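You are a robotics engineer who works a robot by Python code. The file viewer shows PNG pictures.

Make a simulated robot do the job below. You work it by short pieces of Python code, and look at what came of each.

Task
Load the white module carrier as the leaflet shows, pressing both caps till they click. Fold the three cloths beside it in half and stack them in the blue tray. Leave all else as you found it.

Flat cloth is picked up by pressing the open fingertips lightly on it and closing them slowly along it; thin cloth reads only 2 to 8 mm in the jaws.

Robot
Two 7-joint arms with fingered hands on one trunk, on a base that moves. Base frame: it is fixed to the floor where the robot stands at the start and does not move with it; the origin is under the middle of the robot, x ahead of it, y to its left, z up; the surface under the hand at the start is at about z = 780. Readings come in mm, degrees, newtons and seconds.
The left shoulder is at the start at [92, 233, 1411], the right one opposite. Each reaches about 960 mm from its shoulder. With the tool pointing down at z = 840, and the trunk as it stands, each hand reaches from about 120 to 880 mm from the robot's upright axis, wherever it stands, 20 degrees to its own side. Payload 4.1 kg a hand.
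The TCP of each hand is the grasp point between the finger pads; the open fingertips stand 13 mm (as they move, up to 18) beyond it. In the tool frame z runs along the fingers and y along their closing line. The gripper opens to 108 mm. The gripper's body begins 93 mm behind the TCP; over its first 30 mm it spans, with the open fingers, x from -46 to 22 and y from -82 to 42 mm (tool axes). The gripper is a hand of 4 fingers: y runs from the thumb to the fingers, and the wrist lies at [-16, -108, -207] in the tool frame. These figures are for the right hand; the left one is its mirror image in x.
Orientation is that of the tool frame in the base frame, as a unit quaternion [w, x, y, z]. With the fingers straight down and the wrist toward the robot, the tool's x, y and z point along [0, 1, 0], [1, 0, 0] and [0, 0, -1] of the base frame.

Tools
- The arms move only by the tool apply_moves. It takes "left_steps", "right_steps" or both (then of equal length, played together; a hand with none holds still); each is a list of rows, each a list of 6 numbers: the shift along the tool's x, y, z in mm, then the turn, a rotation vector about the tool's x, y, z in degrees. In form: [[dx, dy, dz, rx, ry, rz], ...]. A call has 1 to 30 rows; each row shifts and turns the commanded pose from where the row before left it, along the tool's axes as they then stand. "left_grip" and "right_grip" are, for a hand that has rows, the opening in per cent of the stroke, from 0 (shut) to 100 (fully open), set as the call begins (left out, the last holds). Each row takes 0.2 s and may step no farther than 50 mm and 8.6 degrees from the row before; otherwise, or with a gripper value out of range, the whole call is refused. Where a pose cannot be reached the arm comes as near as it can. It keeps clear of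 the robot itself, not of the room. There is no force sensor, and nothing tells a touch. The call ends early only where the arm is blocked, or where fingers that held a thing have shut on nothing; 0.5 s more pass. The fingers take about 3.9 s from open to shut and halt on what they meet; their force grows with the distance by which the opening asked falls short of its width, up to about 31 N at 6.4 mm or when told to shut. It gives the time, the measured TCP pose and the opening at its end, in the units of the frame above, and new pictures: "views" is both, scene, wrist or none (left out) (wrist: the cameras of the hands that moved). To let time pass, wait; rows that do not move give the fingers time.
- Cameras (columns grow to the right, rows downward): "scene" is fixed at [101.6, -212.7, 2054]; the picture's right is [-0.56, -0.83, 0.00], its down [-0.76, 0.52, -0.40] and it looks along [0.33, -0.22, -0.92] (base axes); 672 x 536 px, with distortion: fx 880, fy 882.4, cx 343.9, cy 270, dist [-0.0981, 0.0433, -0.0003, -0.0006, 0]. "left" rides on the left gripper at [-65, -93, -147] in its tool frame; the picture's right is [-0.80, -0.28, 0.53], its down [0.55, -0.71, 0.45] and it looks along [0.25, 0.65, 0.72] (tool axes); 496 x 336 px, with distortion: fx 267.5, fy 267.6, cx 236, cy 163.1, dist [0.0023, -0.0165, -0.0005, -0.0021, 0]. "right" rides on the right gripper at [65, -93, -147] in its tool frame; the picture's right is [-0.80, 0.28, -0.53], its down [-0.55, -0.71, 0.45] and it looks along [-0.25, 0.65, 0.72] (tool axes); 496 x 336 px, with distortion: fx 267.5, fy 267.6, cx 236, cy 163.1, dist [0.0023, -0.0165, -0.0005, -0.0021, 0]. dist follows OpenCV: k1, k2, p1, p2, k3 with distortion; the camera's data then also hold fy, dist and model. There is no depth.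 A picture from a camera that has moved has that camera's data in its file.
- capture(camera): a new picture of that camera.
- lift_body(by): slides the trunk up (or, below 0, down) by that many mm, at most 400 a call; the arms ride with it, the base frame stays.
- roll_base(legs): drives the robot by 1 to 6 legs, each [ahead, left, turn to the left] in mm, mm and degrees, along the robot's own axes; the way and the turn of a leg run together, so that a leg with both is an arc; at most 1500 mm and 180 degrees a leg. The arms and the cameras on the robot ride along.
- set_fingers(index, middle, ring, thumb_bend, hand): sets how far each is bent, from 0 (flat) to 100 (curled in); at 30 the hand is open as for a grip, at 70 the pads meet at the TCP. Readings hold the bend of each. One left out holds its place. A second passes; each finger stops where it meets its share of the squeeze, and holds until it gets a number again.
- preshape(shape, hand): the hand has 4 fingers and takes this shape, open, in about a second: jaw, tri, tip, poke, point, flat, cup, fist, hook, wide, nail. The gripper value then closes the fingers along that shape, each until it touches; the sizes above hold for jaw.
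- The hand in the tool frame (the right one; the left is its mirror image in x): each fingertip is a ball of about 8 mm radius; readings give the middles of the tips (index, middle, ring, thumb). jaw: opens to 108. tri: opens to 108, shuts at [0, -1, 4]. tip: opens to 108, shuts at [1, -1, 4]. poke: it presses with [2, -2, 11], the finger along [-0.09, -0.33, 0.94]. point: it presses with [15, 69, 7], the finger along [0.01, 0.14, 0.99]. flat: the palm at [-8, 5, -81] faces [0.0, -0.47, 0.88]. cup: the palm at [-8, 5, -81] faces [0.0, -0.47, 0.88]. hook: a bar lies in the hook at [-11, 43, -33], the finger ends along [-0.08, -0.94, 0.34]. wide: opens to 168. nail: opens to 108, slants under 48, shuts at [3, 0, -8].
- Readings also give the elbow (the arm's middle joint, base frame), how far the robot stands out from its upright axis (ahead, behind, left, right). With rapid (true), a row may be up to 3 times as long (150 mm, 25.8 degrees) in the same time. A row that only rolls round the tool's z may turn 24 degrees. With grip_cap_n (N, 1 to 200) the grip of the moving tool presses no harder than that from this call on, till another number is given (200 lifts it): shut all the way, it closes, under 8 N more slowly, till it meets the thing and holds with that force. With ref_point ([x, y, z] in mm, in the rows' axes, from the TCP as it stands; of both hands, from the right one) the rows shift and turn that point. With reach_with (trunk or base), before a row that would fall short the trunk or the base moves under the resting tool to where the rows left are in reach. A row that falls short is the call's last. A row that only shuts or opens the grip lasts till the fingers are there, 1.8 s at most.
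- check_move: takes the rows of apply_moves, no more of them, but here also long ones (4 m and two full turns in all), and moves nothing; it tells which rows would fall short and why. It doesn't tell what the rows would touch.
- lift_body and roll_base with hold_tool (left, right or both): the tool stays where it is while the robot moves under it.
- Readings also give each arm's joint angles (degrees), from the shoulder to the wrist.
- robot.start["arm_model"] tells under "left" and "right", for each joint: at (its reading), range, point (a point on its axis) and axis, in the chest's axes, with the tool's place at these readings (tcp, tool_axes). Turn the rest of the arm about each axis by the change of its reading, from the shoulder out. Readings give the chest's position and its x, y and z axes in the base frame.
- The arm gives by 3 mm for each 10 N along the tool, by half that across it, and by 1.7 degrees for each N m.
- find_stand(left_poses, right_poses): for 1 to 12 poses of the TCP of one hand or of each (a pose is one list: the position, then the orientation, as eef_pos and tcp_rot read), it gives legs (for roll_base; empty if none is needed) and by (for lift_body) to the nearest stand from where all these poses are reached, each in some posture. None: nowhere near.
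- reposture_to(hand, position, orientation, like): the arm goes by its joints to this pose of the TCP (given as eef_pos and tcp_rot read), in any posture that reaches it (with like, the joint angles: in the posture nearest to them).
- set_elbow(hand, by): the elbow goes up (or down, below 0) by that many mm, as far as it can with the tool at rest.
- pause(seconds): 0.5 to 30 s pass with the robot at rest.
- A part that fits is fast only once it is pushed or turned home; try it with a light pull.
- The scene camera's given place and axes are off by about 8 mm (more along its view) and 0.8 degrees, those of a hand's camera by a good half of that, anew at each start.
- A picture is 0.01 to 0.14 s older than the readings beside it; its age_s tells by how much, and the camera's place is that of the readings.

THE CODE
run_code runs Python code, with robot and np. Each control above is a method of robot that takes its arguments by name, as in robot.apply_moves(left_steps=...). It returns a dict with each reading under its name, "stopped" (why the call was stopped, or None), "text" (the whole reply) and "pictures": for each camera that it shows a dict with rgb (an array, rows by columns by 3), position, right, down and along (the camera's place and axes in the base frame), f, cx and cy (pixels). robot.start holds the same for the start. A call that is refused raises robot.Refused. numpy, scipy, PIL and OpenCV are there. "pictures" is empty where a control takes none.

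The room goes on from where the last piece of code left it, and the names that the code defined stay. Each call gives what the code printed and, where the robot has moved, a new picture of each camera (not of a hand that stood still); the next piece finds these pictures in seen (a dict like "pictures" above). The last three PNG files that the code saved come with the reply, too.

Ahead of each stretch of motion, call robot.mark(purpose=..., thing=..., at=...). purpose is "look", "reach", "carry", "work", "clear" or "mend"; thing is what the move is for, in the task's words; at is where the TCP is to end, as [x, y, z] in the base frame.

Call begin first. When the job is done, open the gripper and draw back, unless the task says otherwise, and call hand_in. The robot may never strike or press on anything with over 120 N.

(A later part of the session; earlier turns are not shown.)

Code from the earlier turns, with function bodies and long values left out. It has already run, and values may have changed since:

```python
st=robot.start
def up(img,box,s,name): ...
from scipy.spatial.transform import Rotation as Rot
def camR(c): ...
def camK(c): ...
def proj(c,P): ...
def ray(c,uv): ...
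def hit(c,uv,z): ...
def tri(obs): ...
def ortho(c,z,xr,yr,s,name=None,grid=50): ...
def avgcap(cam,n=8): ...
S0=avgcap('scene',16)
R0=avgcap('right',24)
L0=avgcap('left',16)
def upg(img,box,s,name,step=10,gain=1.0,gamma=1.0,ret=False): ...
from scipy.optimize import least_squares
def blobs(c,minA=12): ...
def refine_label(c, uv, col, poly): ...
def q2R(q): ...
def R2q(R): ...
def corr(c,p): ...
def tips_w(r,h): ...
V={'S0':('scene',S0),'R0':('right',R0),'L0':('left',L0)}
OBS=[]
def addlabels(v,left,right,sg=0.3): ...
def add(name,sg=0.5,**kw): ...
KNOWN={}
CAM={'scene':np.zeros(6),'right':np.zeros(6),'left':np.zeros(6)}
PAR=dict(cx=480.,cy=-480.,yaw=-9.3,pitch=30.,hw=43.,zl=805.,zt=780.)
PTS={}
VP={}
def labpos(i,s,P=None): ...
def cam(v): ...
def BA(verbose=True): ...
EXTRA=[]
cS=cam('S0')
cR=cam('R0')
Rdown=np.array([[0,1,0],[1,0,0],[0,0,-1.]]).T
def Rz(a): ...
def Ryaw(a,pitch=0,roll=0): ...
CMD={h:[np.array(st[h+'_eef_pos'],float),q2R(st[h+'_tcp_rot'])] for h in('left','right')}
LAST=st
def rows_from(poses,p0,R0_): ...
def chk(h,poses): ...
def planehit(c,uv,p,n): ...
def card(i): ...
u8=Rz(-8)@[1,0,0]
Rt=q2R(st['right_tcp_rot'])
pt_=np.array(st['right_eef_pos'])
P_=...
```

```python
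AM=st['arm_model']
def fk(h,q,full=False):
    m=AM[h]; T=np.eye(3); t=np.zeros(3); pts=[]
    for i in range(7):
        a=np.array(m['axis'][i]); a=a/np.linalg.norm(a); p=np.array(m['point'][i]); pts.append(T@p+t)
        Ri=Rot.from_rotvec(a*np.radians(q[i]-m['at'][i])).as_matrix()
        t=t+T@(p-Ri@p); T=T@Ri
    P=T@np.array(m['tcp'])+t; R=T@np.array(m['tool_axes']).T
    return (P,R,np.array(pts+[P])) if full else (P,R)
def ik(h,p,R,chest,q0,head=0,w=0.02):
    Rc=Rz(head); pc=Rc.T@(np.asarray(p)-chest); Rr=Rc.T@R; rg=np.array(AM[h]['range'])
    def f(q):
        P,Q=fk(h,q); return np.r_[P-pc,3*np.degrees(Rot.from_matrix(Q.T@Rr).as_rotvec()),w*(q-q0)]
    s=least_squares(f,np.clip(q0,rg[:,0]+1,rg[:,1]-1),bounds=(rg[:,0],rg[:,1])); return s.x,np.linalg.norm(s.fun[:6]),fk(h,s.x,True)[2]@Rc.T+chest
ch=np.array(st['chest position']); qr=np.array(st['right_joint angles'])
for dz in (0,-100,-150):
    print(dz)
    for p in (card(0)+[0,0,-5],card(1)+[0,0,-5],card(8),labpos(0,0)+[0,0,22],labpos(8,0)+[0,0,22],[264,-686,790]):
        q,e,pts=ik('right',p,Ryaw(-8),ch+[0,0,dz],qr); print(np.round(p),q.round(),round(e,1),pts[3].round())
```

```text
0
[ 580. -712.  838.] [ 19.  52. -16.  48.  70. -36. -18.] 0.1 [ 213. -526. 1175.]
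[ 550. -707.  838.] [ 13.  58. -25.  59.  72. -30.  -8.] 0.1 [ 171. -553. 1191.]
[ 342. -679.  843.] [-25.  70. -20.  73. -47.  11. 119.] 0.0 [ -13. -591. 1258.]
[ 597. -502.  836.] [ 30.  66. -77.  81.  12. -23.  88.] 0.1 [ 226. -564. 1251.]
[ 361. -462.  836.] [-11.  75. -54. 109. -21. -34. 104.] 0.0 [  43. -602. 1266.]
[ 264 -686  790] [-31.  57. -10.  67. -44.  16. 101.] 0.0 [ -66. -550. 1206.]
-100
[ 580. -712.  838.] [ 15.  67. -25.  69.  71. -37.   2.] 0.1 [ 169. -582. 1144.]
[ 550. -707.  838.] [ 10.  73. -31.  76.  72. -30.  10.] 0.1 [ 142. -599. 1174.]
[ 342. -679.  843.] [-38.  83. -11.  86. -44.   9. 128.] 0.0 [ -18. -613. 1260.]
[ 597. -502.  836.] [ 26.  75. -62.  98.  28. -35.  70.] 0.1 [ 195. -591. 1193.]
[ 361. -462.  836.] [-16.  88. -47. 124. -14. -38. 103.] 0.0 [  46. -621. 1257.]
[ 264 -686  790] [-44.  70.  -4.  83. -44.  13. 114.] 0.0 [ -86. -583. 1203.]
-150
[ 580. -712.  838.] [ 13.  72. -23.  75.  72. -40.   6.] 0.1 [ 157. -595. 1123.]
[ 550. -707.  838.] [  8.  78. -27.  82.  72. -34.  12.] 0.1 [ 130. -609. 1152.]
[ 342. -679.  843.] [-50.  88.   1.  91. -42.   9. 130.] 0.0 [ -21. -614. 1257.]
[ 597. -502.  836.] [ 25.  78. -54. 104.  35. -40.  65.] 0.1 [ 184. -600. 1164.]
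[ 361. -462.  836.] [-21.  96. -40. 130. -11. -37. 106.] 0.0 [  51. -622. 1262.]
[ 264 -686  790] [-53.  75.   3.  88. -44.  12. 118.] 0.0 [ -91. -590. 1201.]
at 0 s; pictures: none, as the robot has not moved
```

```python
from scipy.spatial.transform import Slerp
def path(h,wps,v=36,n=None,rad=25,vend=None,start=None,w=6.5):
    """wps: list of (pos,R or None). Rounded corners, eased speed; v = top mm per row."""
    p0,R0_=start or CMD[h]
    P=[np.array(p0,float)];Rs=[R0_]
    for x in wps:
        P.append(np.array(x[0],float)); Rs.append(x[1] if x[1] is not None else Rs[-1])
    P=np.array(P)
    seg=np.array([max(np.linalg.norm(P[i+1]-P[i]),np.degrees(Rot.from_matrix(Rs[i].T@Rs[i+1]).magnitude())*v/w,1e-3) for i in range(len(P)-1)])
    S=np.r_[0,np.cumsum(seg)]; L=S[-1]
    def lin(s): return np.array([np.interp(s,S,P[:,k]) for k in range(3)])
    def pos(s):
        for i in range(1,len(P)-1):
            r=min(rad,seg[i-1]*0.5,seg[i]*0.5)
            if abs(s-S[i])<r:
                t=(s-S[i]+r)/(2*r); return (1-t)**2*lin(S[i]-r)+2*t*(1-t)*P[i]+t*t*lin(S[i]+r)
        return lin(s)
    sl=Slerp(S,Rot.from_matrix(np.array(Rs)))
    def prof(n):
        k=np.arange(n)+0.5; ramp=min(3,n/2)
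        vv=np.minimum(1,np.minimum((k+0.3)/ramp,(n-k+0.1)/(ramp*1.3))); return vv/vv.sum()*L
    if n is None:
        n=1
        while prof(n).max()>v: n+=1
    ss=np.clip(np.cumsum(prof(n)),0,L); ss[-1]=L
    return [(pos(s),sl(s).as_matrix()) for s in ss]
def report(r,hs):
    global LAST
    LAST=r
    for h in hs:
        p=np.array(r[h+'_eef_pos']); R=q2R(r[h+'_tcp_rot'])
        print(h,'t',r['time_s'],'pos',p,'err',p-CMD[h][0],'roterr',np.degrees(Rot.from_matrix(CMD[h][1].T@R).as_rotvec()),'w',r[h+'_gripper_width'],'q',np.round(r[h+'_joint angles']))
    if r['stopped']: print('STOPPED',r['text'])
def go(left=None,right=None,lg=None,rg=None,**kw):
    a={}; ps={'left':left,'right':right}; hs=[h for h in ps if ps[h] is not None]
    n=max(len(ps[h]) for h in hs)
    for h in hs: ps[h]=list(ps[h])+[ps[h][-1]]*(n-len(ps[h]))
    for k in range(0,n,30):
        a={}
        for h in hs: a[h+'_steps']=rows_from(ps[h][k:k+30],*CMD[h])
        if k==0:
            if lg is not None: a['left_grip']=float(lg)
            if rg is not None: a['right_grip']=float(rg)
        r=robot.apply_moves(**a,**kw)
        for h in hs: CMD[h]=[np.array(x) for x in ps[h][k:k+30][-1]]
        if r['stopped']: break
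    report(r,hs); return r
def stay(h,n=1): return [tuple(CMD[h])]*n
def mark(p,t,at): robot.mark(purpose=p,thing=t,at=[float(x) for x in at])
RD={}
def snap(name,t,n=12):
    c=avgcap(t,n); V[name]=(t,c); RD[name]=LAST; return c
tgt=card(1)+[0,0,47]
mark('reach','red module',card(1)+[0,0,-6])
r=robot.preshape(shape='tri',hand='right'); print(r['right_fingertips'],r['right_bend'])
r=go(right=path('right',[(tgt+[-8,8,30],Ryaw(-8)),(tgt,None)],n=17),rg=12.5)
print(r['text'])
snap('R1','right',20); snap('S1','scene')
upg(V['R1'][1]['rgb'],(100,60,400,336),4.5,'a.png',10,gamma=0.7)
upg(V['S1'][1]['rgb'],(370,130,600,400),4.5,'b.png',10,gamma=0.7)
```

```text
[[10.0, 62.1, 4.0], [-9.9, 62.0, 3.6], [-27.8, -7.5, -57.5], [-7.6, -61.2, 2.5]] [30.0, 30.0, 94.0, 31.0]
right t 5.3 pos [ 548.5 -706.8  892.9] err [-1.7  0.6  2.9] roterr [-0.16  0.01 -0.3 ] w 14.6 q [ 23.  76. -68.  55. -24.  15. 119.]
time_s: 5.3
left_eef_pos: [682.3, -76.3, 972.0]
left_tcp_rot: [-0.001, 0.707, 0.707, 0.0]
left_gripper_width: 107.5
left_shape: jaw
left_bend: [30.0, 30.0, 30.0, 30.0]
left_fingertips: [[-9.4, 61.2, 3.6], [9.8, 61.3, 4.2], [27.4, 61.8, -0.6], [6.7, -60.5, 1.8]]
left_joint angles: [92.4, 14.6, -122.7, 85.4, 45.9, -49.7, 122.3]
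left_elbow: [473.0, 191.0, 1397.0]
right_eef_pos: [548.5, -706.8, 892.9]
right_tcp_rot: [0.001, 0.753, 0.658, 0.001]
right_gripper_width: 14.6
right_shape: tri
right_bend: [65.0, 65.0, 95.0, 65.0]
right_fingertips: [[9.5, 14.1, 3.8], [-9.7, 14.3, 3.8], [-27.1, -8.4, -59.1], [0.8, -15.1, 2.6]]
right_joint angles: [22.8, 75.7, -67.8, 54.6, -24.1, 15.0, 119.2]
right_elbow: [176.9, -596.0, 1289.0]
right joints allow a turn about the tool's z of: [10.0, -30.0]
trunk travel left (down, up): [-896.0, 44.0]
robot x, y, heading: [2.2, -3.3, -0.1]
stands out: [760.0, 290.0, 300.0, 790.0]
chest position: [5.5, -4.0, 1389.0]
chest axes: [[1.0, 0.0, -0.0039], [0.0, 1.0, 0.0028], [0.0039, -0.0028, 1.0]]
at 5 s; pictures: scene, right, a.png, b.png
```

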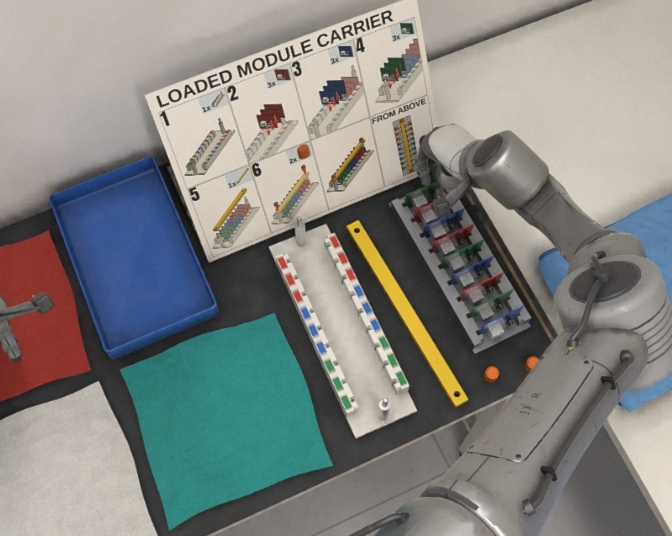

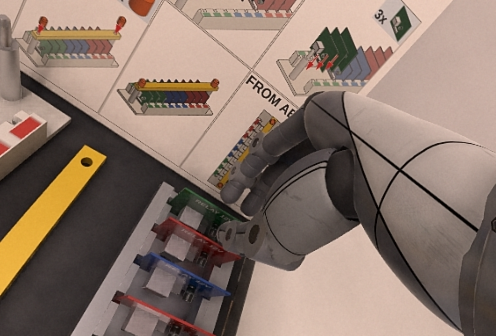

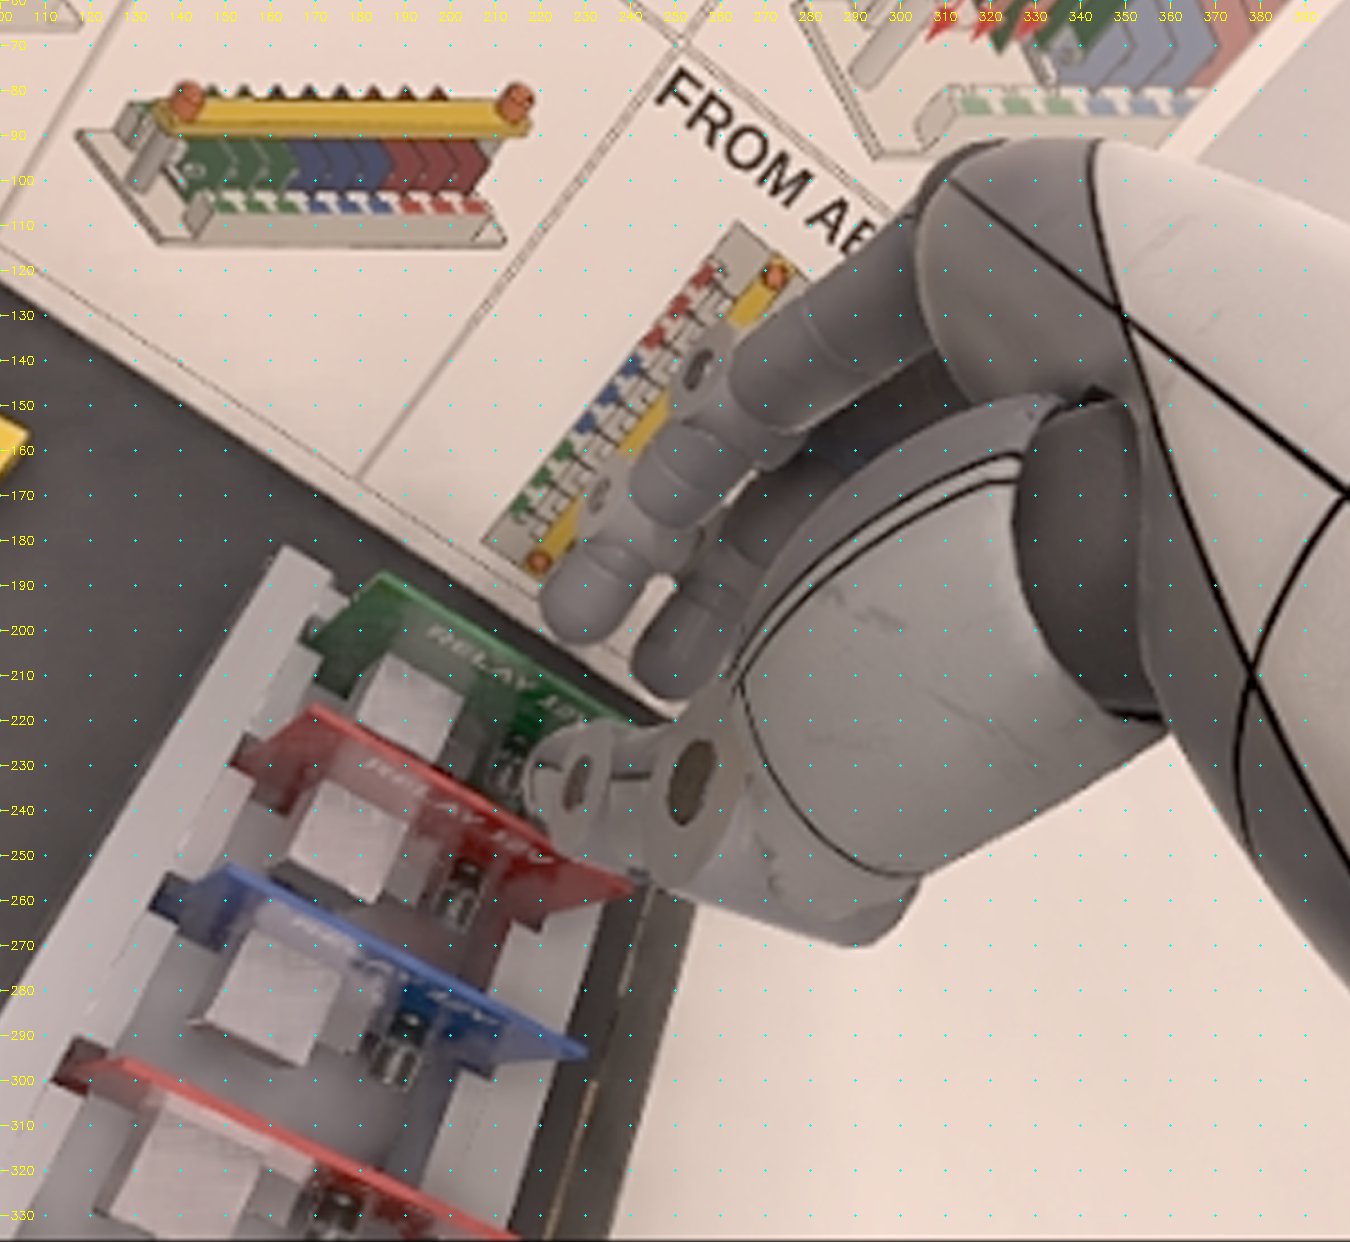

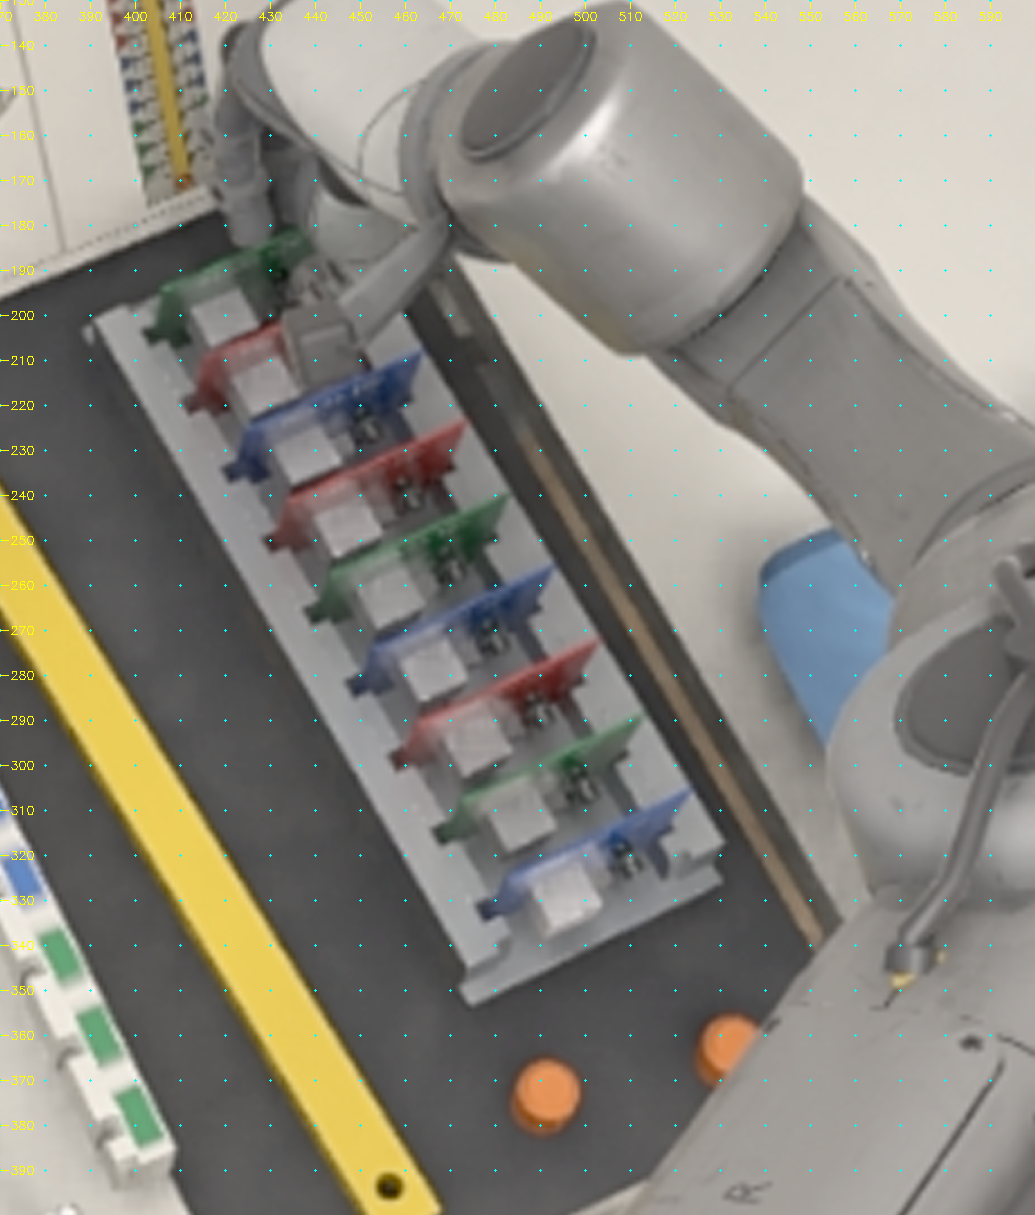

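```python
r=robot.capture(camera='right'); print(r['text']); print(V['R1'][1]['position'], r['pictures']['right']['position'])
upg(V['R1'][1]['rgb'],(0,0,130,190),7,'a.png',10)
upg(V['R1'][1]['rgb'],(105,170,275,320),8,'b.png',5,gamma=0.7)
upg(V['S1'][1]['rgb'],(400,185,535,345),8,'c.png',5,gamma=0.7)
```

```text
taken
[ 465.6 -628.9 1040.7] [ 465.6 -628.9 1040.7]
at 5 s; pictures: a.png, b.png, c.png
```

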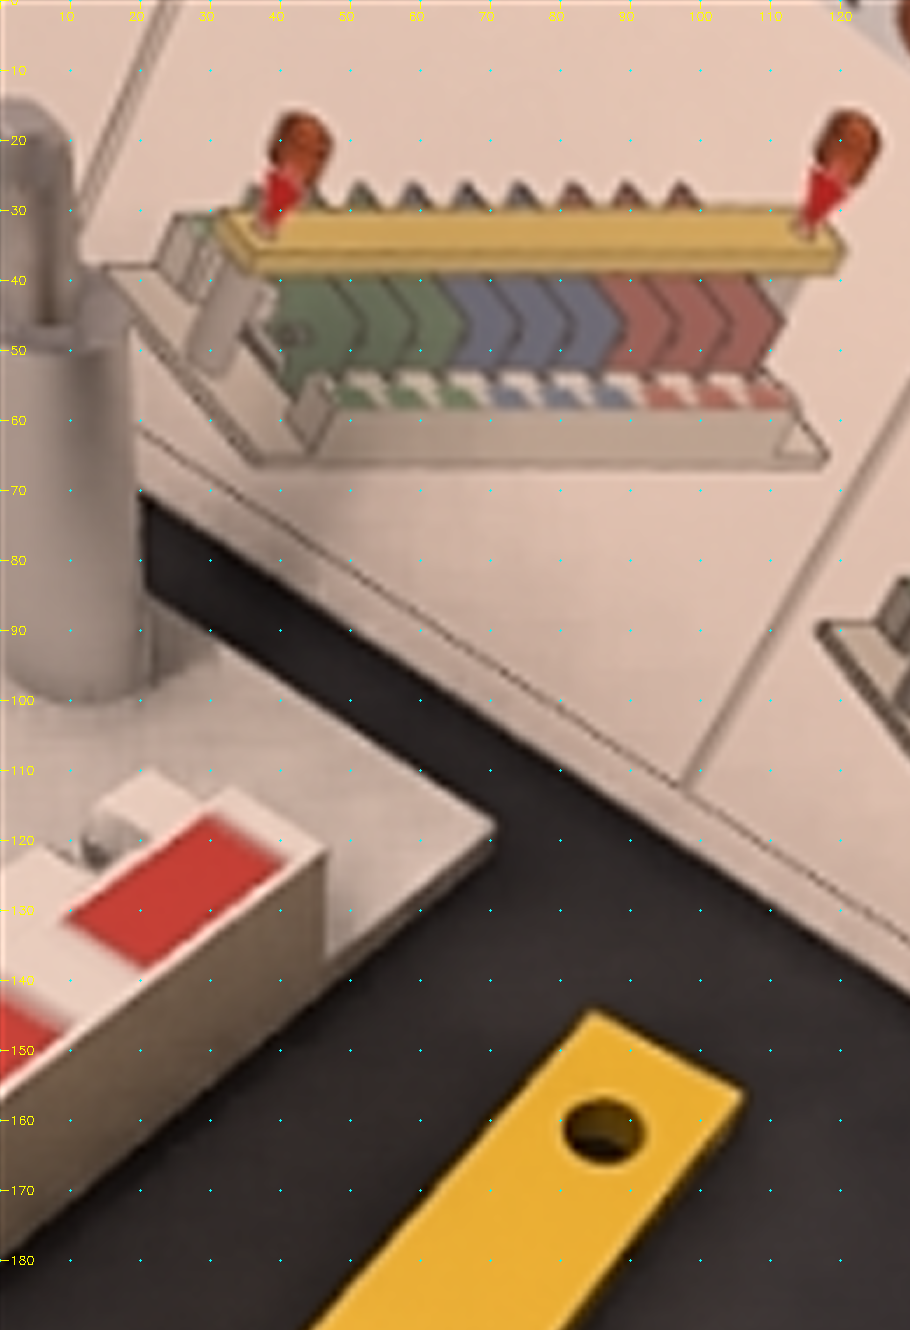

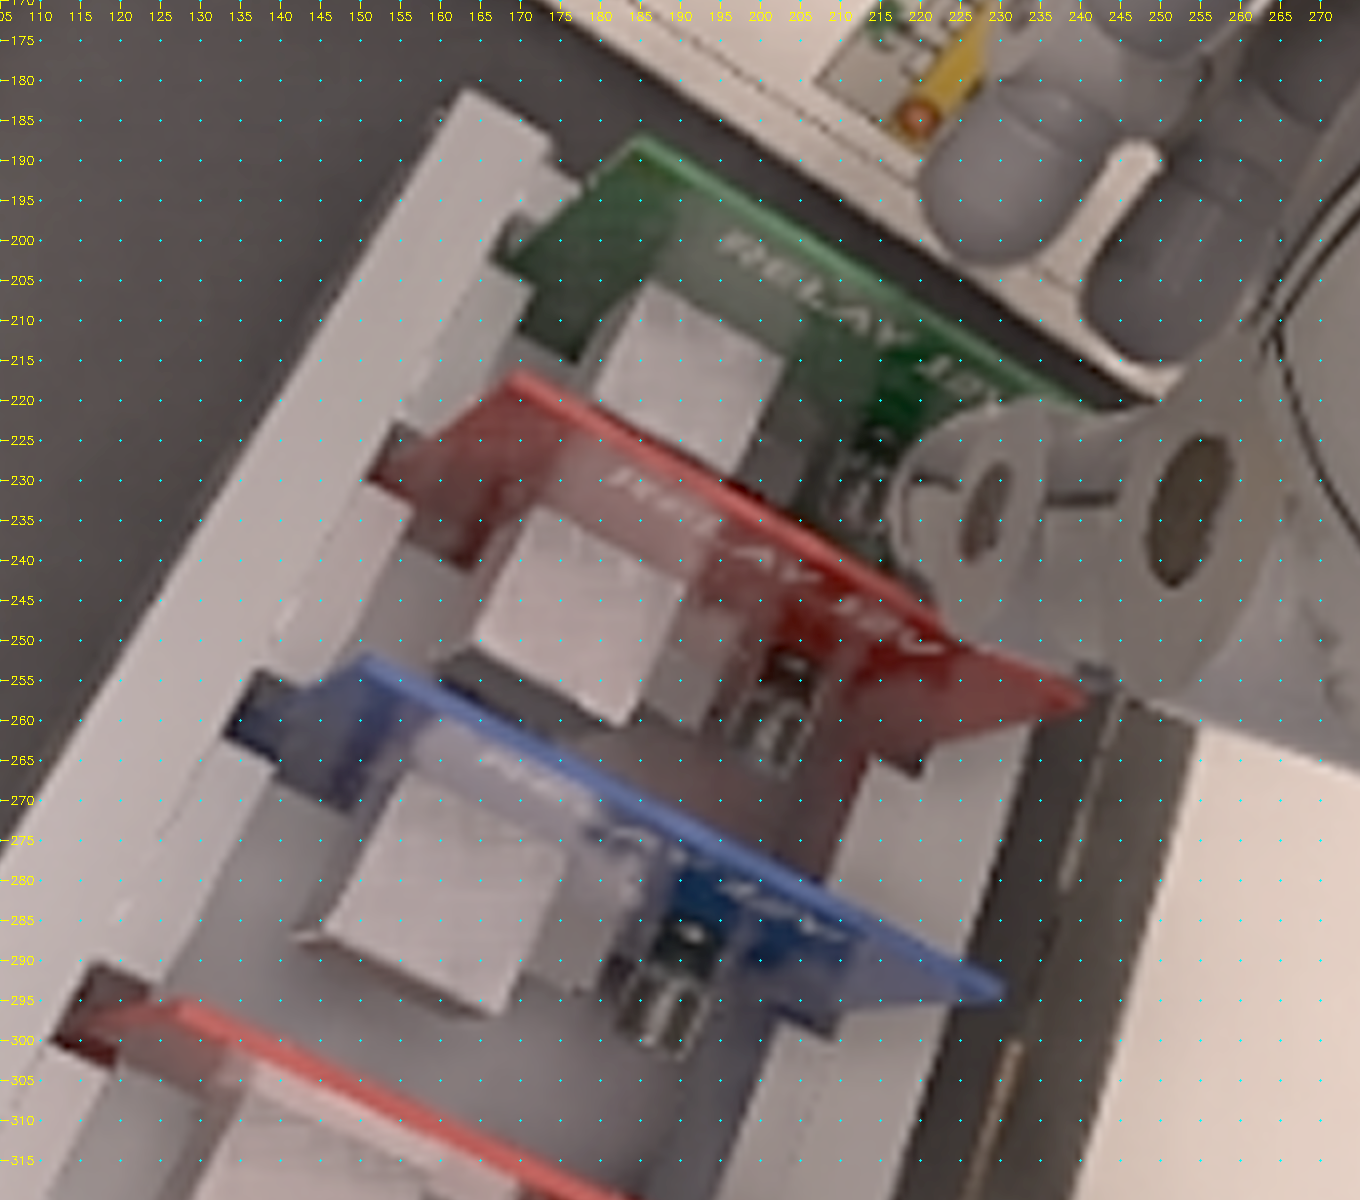

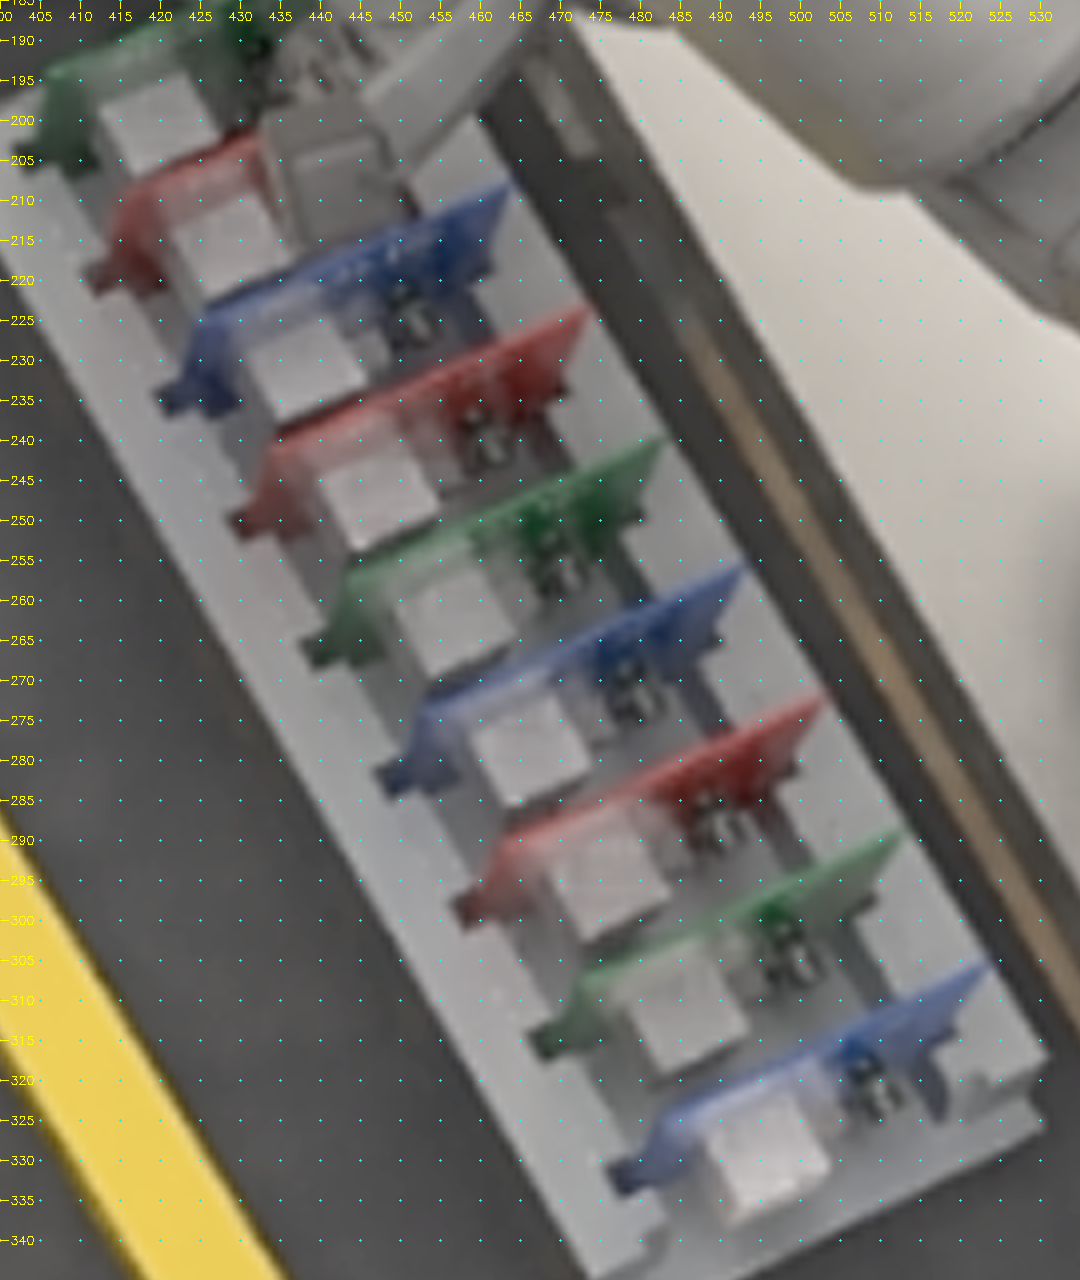

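```python
V['S1']=('scene',V['S1'][1])
OBS[:]=[o for o in OBS if o[0] not in('R1','S1') and o[1]!='leafTR']
OBS.append(('R1',('lab',0,-1),np.array([25.3,127.2]),0.4))
add('holeF',R1=(86.2,161.5),sg=0.4); add('barFR',R1=(106.6,156.3)); add('barFL',R1=(84.8,143.8))
add('leaf67',R1=(97.5,113)); add('baseFR',R1=(71.2,117.5),S0=(326,223.2)); add('pinF',R1=(2.5,17.5),sg=1.5)
add('rackFL',R1=(163.5,180.8),S0=(390.7,200.5),R0=(258.5,180.5),sg=0.7)
add('c0L',R1=(184.6,187.8),S0=(405.8,194.3)); add('c1L',R1=(169.2,217),S0=(415,209.5)); add('c2L',R1=(150.3,252.5),S1=(424.8,224.8)); add('c3L',R1=(126.5,296),S1=(434,240.8))
add('c1R',R1=(241,256.8),S0=(454.7,192.3)); add('c2R',R1=(230.3,293.7),S0=(464,207.8))
add('c5R',R0=(280.6,288.7),S1=(493.2,256),sg=0.6); add('c6R',R0=(274.4,310.3),S1=(503.2,272.3),sg=0.6)
add('can1a',R1=(163.7,249.7),S0=(426.8,223),sg=1.0); add('can2b',R1=(167.2,297),S1=(446,232.2),sg=0.7); add('can2a',R1=(144.8,286),S1=(435.7,237.8),sg=0.7)
t0=tips_w(st,'right'); t1=tips_w(RD['R1'],'right'); tl=tips_w(st,'left')
c=cam('R1'); print(proj(c,t1), proj(cam('S1'),t1))
BA()
for n in PTS:
    if n[0]=='c' or n in('holeF','pinF','rackFL','baseFR'): print(n,PTS[n])
c=cam('R1'); print(proj(c,t1),proj(cam('R0'),t0))
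r1=RD['R1'];Rt=q2R(r1['right_tcp_rot']); pt_=np.array(r1['right_eef_pos'])
print('index joints',(planehit(c,[(255,141.8),(233,170)],pt_+Rt@[18,0,0],Rt[:,0])-pt_)@Rt)
for x in (8,11,14): print('thumb joints',(planehit(c,[(253.6,233.7),(228.2,234)],pt_+Rt@[x,0,0],Rt[:,0])-pt_)@Rt)
```

```text
[[229.4  197.59]
 [250.21 210.64]
 [331.87 223.98]
 [227.79 238.69]] [[428.28 182.46]
 [439.3  177.54]
 [462.07 163.9 ]
 [442.67 195.25]]
S0 rms 0.21 []
R0 rms 0.19 []
L0 rms 0.2 []
R1 rms 0.14 []
S1 rms 0.22 []
{'scene': array([ 6.44, -0.82,  0.02, -0.28, -0.47,  0.31]), 'right': array([-1.29, -1.24, -2.89,  0.26, -0.04, -0.34]), 'left': array([ 0.07, -0.13,  2.25,  0.07,  0.03,  0.03])}
sd [4.64 3.94 3.91 0.17 0.19 0.17 2.1  2.13 2.65 0.17 0.17 0.19 2.34 2.33 2.7  0.25 0.25 0.22]
{'cx': (477.8, 2.49), 'cy': (-481.64, 2.11), 'yaw': (-9.91, 0.17), 'pitch': (30.05, 0.09), 'hw': (44.09, 0.15), 'zl': (813.59, 2.65), 'zt': (779.76, 2.31)}
holeF [ 595.91 -593.41  788.42]
pinF [ 628.78 -507.71  869.17]
baseFR [ 634.07 -559.95  786.36]
c0L [ 584.15 -677.5   839.94]
c1L [ 553.85 -673.41  840.06]
c1R [ 540.82 -739.1   850.45]
c2L [ 519.68 -666.49  852.02]
c2R [ 511.3  -735.33  849.68]
c3L [ 490.59 -662.09  852.08]
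c5R [ 421.61 -722.91  848.65]
c6R [ 391.99 -718.84  849.02]
can1a [ 535.89 -684.52  814.17]
can2a [ 504.52 -678.45  819.82]
can2b [ 500.92 -695.88  825.59]
rackFL [ 602.36 -663.99  804.33]
[[229.92 197.45]
 [250.66 210.38]
 [331.89 223.54]
 [228.45 238.34]] [[246.35 153.37]
 [264.68 164.33]
 [282.95 173.58]
 [216.29 317.65]]
index joints [[ 18.    45.2  -26.59]
 [ 18.    30.43  -4.58]]
thumb joints [[  8.   -28.51 -41.5 ]
 [  8.   -19.79 -11.2 ]]
thumb joints [[ 11.   -31.73 -46.87]
 [ 11.   -23.43 -18.07]]
thumb joints [[ 14.   -34.94 -52.25]
 [ 14.   -27.08 -24.95]]
at 5 s; pictures: none, as the robot has not moved
```

```python
def toolcam(v,h='right'):
    c=dict(cam(v)); r=RD[v]; R=q2R(r[h+'_tcp_rot']); p=np.array(r[h+'_eef_pos'])
    c['position']=R.T@(c['position']-p)
    for k in('right','down','along'): c[k]=R.T@c[k]
    return c
RD['R0']=st; RD['L0']=st
a,b=toolcam('R0'),toolcam('R1'); print(a['position'],b['position'])
ex=np.array([1.,0,0])
for xh in (18,20,22,24,26):
    A=np.r_[planehit(a,[(264.5,126),(248.5,141)],[xh,0,0],ex),planehit(a,[(246.6,151.5)],[xh-8,0,0],ex)]; B=np.r_[planehit(b,[(255,141.8),(233,170)],[xh,0,0],ex),planehit(b,[(229.5,193.5)],[xh-8,0,0],ex)]
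    print(xh,A[:,1:].ravel(),np.linalg.norm(np.diff(A[:,1:],axis=0),axis=1),B[:,1:].ravel(),np.linalg.norm(np.diff(B[:,1:],axis=0),axis=1))
upg(V['S1'][1]['rgb'],(405,130,485,220),13,'a.png',5,gamma=0.8)
upg(S0['rgb'],(0,280,70,370),12,'b.png',5,gamma=0.8)
print(proj(cam('S1'),t1),proj(cam('S0'),t0),proj(cam('S0'),tl))
```

```text
[  68.43  -93.7  -149.88] [  68.61  -93.47 -150.1 ]
18 [ 56.39 -33.61  55.38 -13.53  61.84   3.35] [20.11 18.07] [ 45.2  -26.59  30.43  -4.58  18.57   6.19] [26.51 16.02]
20 [ 50.44 -38.22  49.47 -18.93  56.52  -1.9 ] [19.32 18.44] [ 39.72 -31.47  25.54 -10.33  14.75   0.86] [25.46 15.54]
22 [ 44.49 -42.84  43.56 -24.34  51.2   -7.14] [18.52 18.82] [ 34.24 -36.35  20.64 -16.08  10.93  -4.48] [24.41 15.13]
24 [ 38.53 -47.45  37.65 -29.75  45.87 -12.39] [17.72 19.21] [ 28.76 -41.23  15.75 -21.83   7.1   -9.81] [23.36 14.8 ]
26 [ 32.58 -52.06  31.74 -35.16  40.55 -17.63] [16.92 19.62] [ 23.28 -46.11  10.85 -27.58   3.28 -15.14] [22.32 14.56]
[[427.7  181.56]
 [438.71 176.63]
 [461.44 162.94]
 [442.11 194.31]] [[396.29 262.4 ]
 [407.63 254.01]
 [418.78 246.05]
 [462.86 328.03]] [[-11.48 277.5 ]
 [-24.1  284.88]
 [-37.34 289.93]
 [ 15.89 354.94]]
at 5 s; pictures: a.png, b.png
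```

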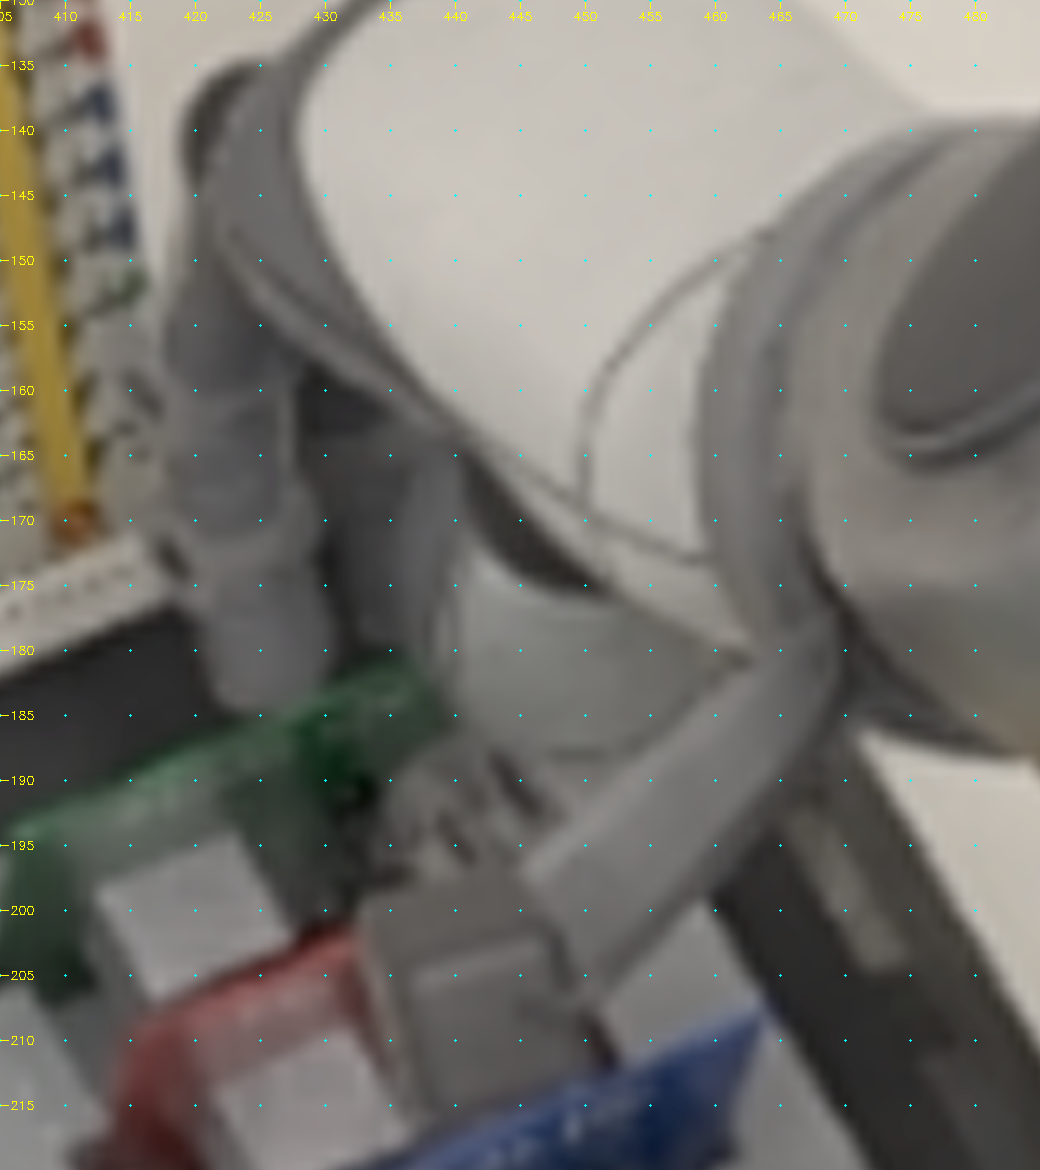

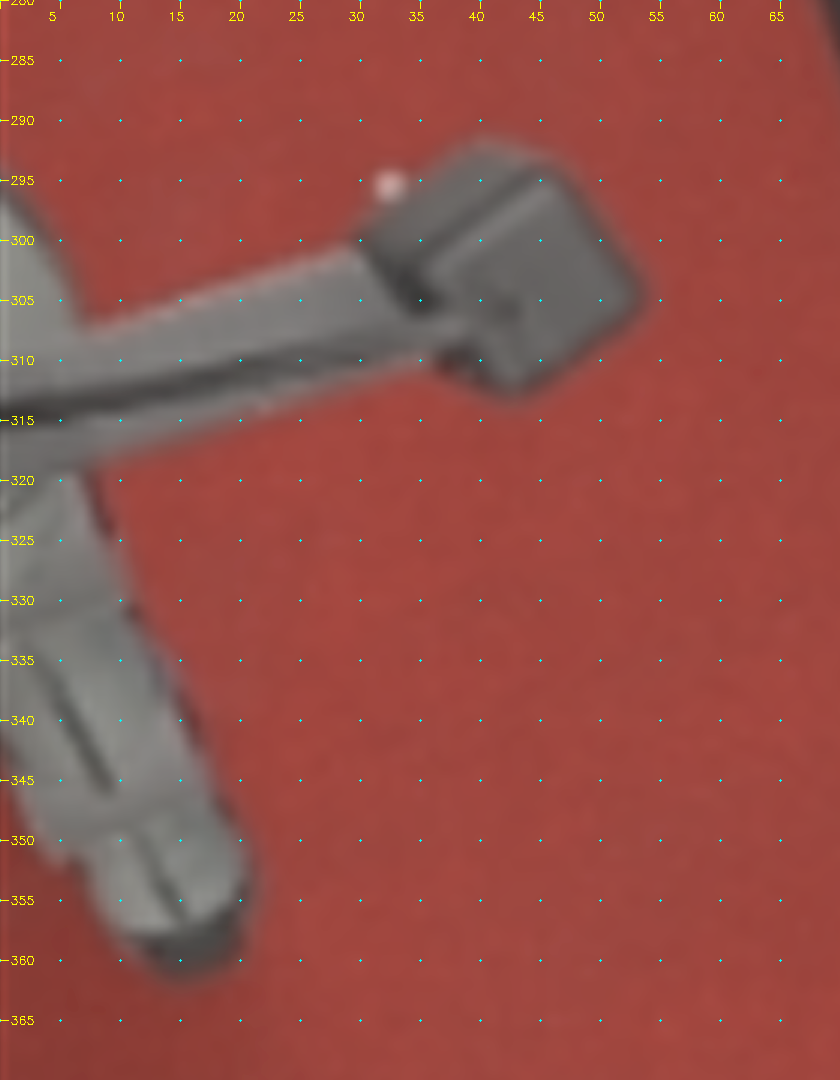

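```python
def totool(P,r,h='right'): return (np.asarray(P)-np.array(r[h+'_eef_pos']))@q2R(r[h+'_tcp_rot'])
def toworld(P,r,h='right'): return np.asarray(P)@q2R(r[h+'_tcp_rot']).T+np.array(r[h+'_eef_pos'])
for nm,a_,b_ in (('pip',(255,141.8),(416.3,161)),('dip',(233,170),(418,173)),('tip',(229.5,193.5),(425.8,180.3)),('thIP',(228.2,234),(439.8,194)),('thMCP',(253.6,233.7),(444.8,190.5))):
    p,e=tri([(cam('R1'),a_),(cam('S1'),b_)]); print(nm,totool(p,r1),e)
print(proj(cam('S0'),cam('L0')['position']),proj(cam('S0'),cam('R0')['position']),proj(cam('S1'),cam('R1')['position']))
print(proj(cam('S0'),L0['position']),proj(cam('S0'),R0['position']))
upg(V['R1'][1]['rgb'],(205,100,345,275),7.5,'a.png',0,gain=1.4,gamma=0.9)
upg(R0['rgb'],(225,95,335,195),11,'b.png',0,gain=1.5,gamma=0.9)
upg(S0['rgb'],(380,210,450,280),15,'c.png',5,gain=1.2)
```

```text
pip [ 22.34  33.77 -36.73] [array([-0.2, -0.1]), array([ 0.1, -0.1])]
dip [18.85 29.06 -6.08] [array([-0.4, -0.2]), array([ 0.2, -0.1])]
tip [10.38 18.03  5.45] [array([-0.1, -0.1]), array([ 0.1, -0. ])]
thIP [  7.38 -18.24  -8.82] [array([-0.4, -0.7]), array([0.3, 0. ])]
thMCP [ 13.97 -34.6  -51.95] [array([-0.1, -0.5]), array([0.1, 0.1])]
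[ 41.51 302.72] [443.63 340.48] [438.92 206.44]
[ 42.02 303.06] [444.41 338.79]
at 5 s; pictures: a.png, b.png, c.png
```

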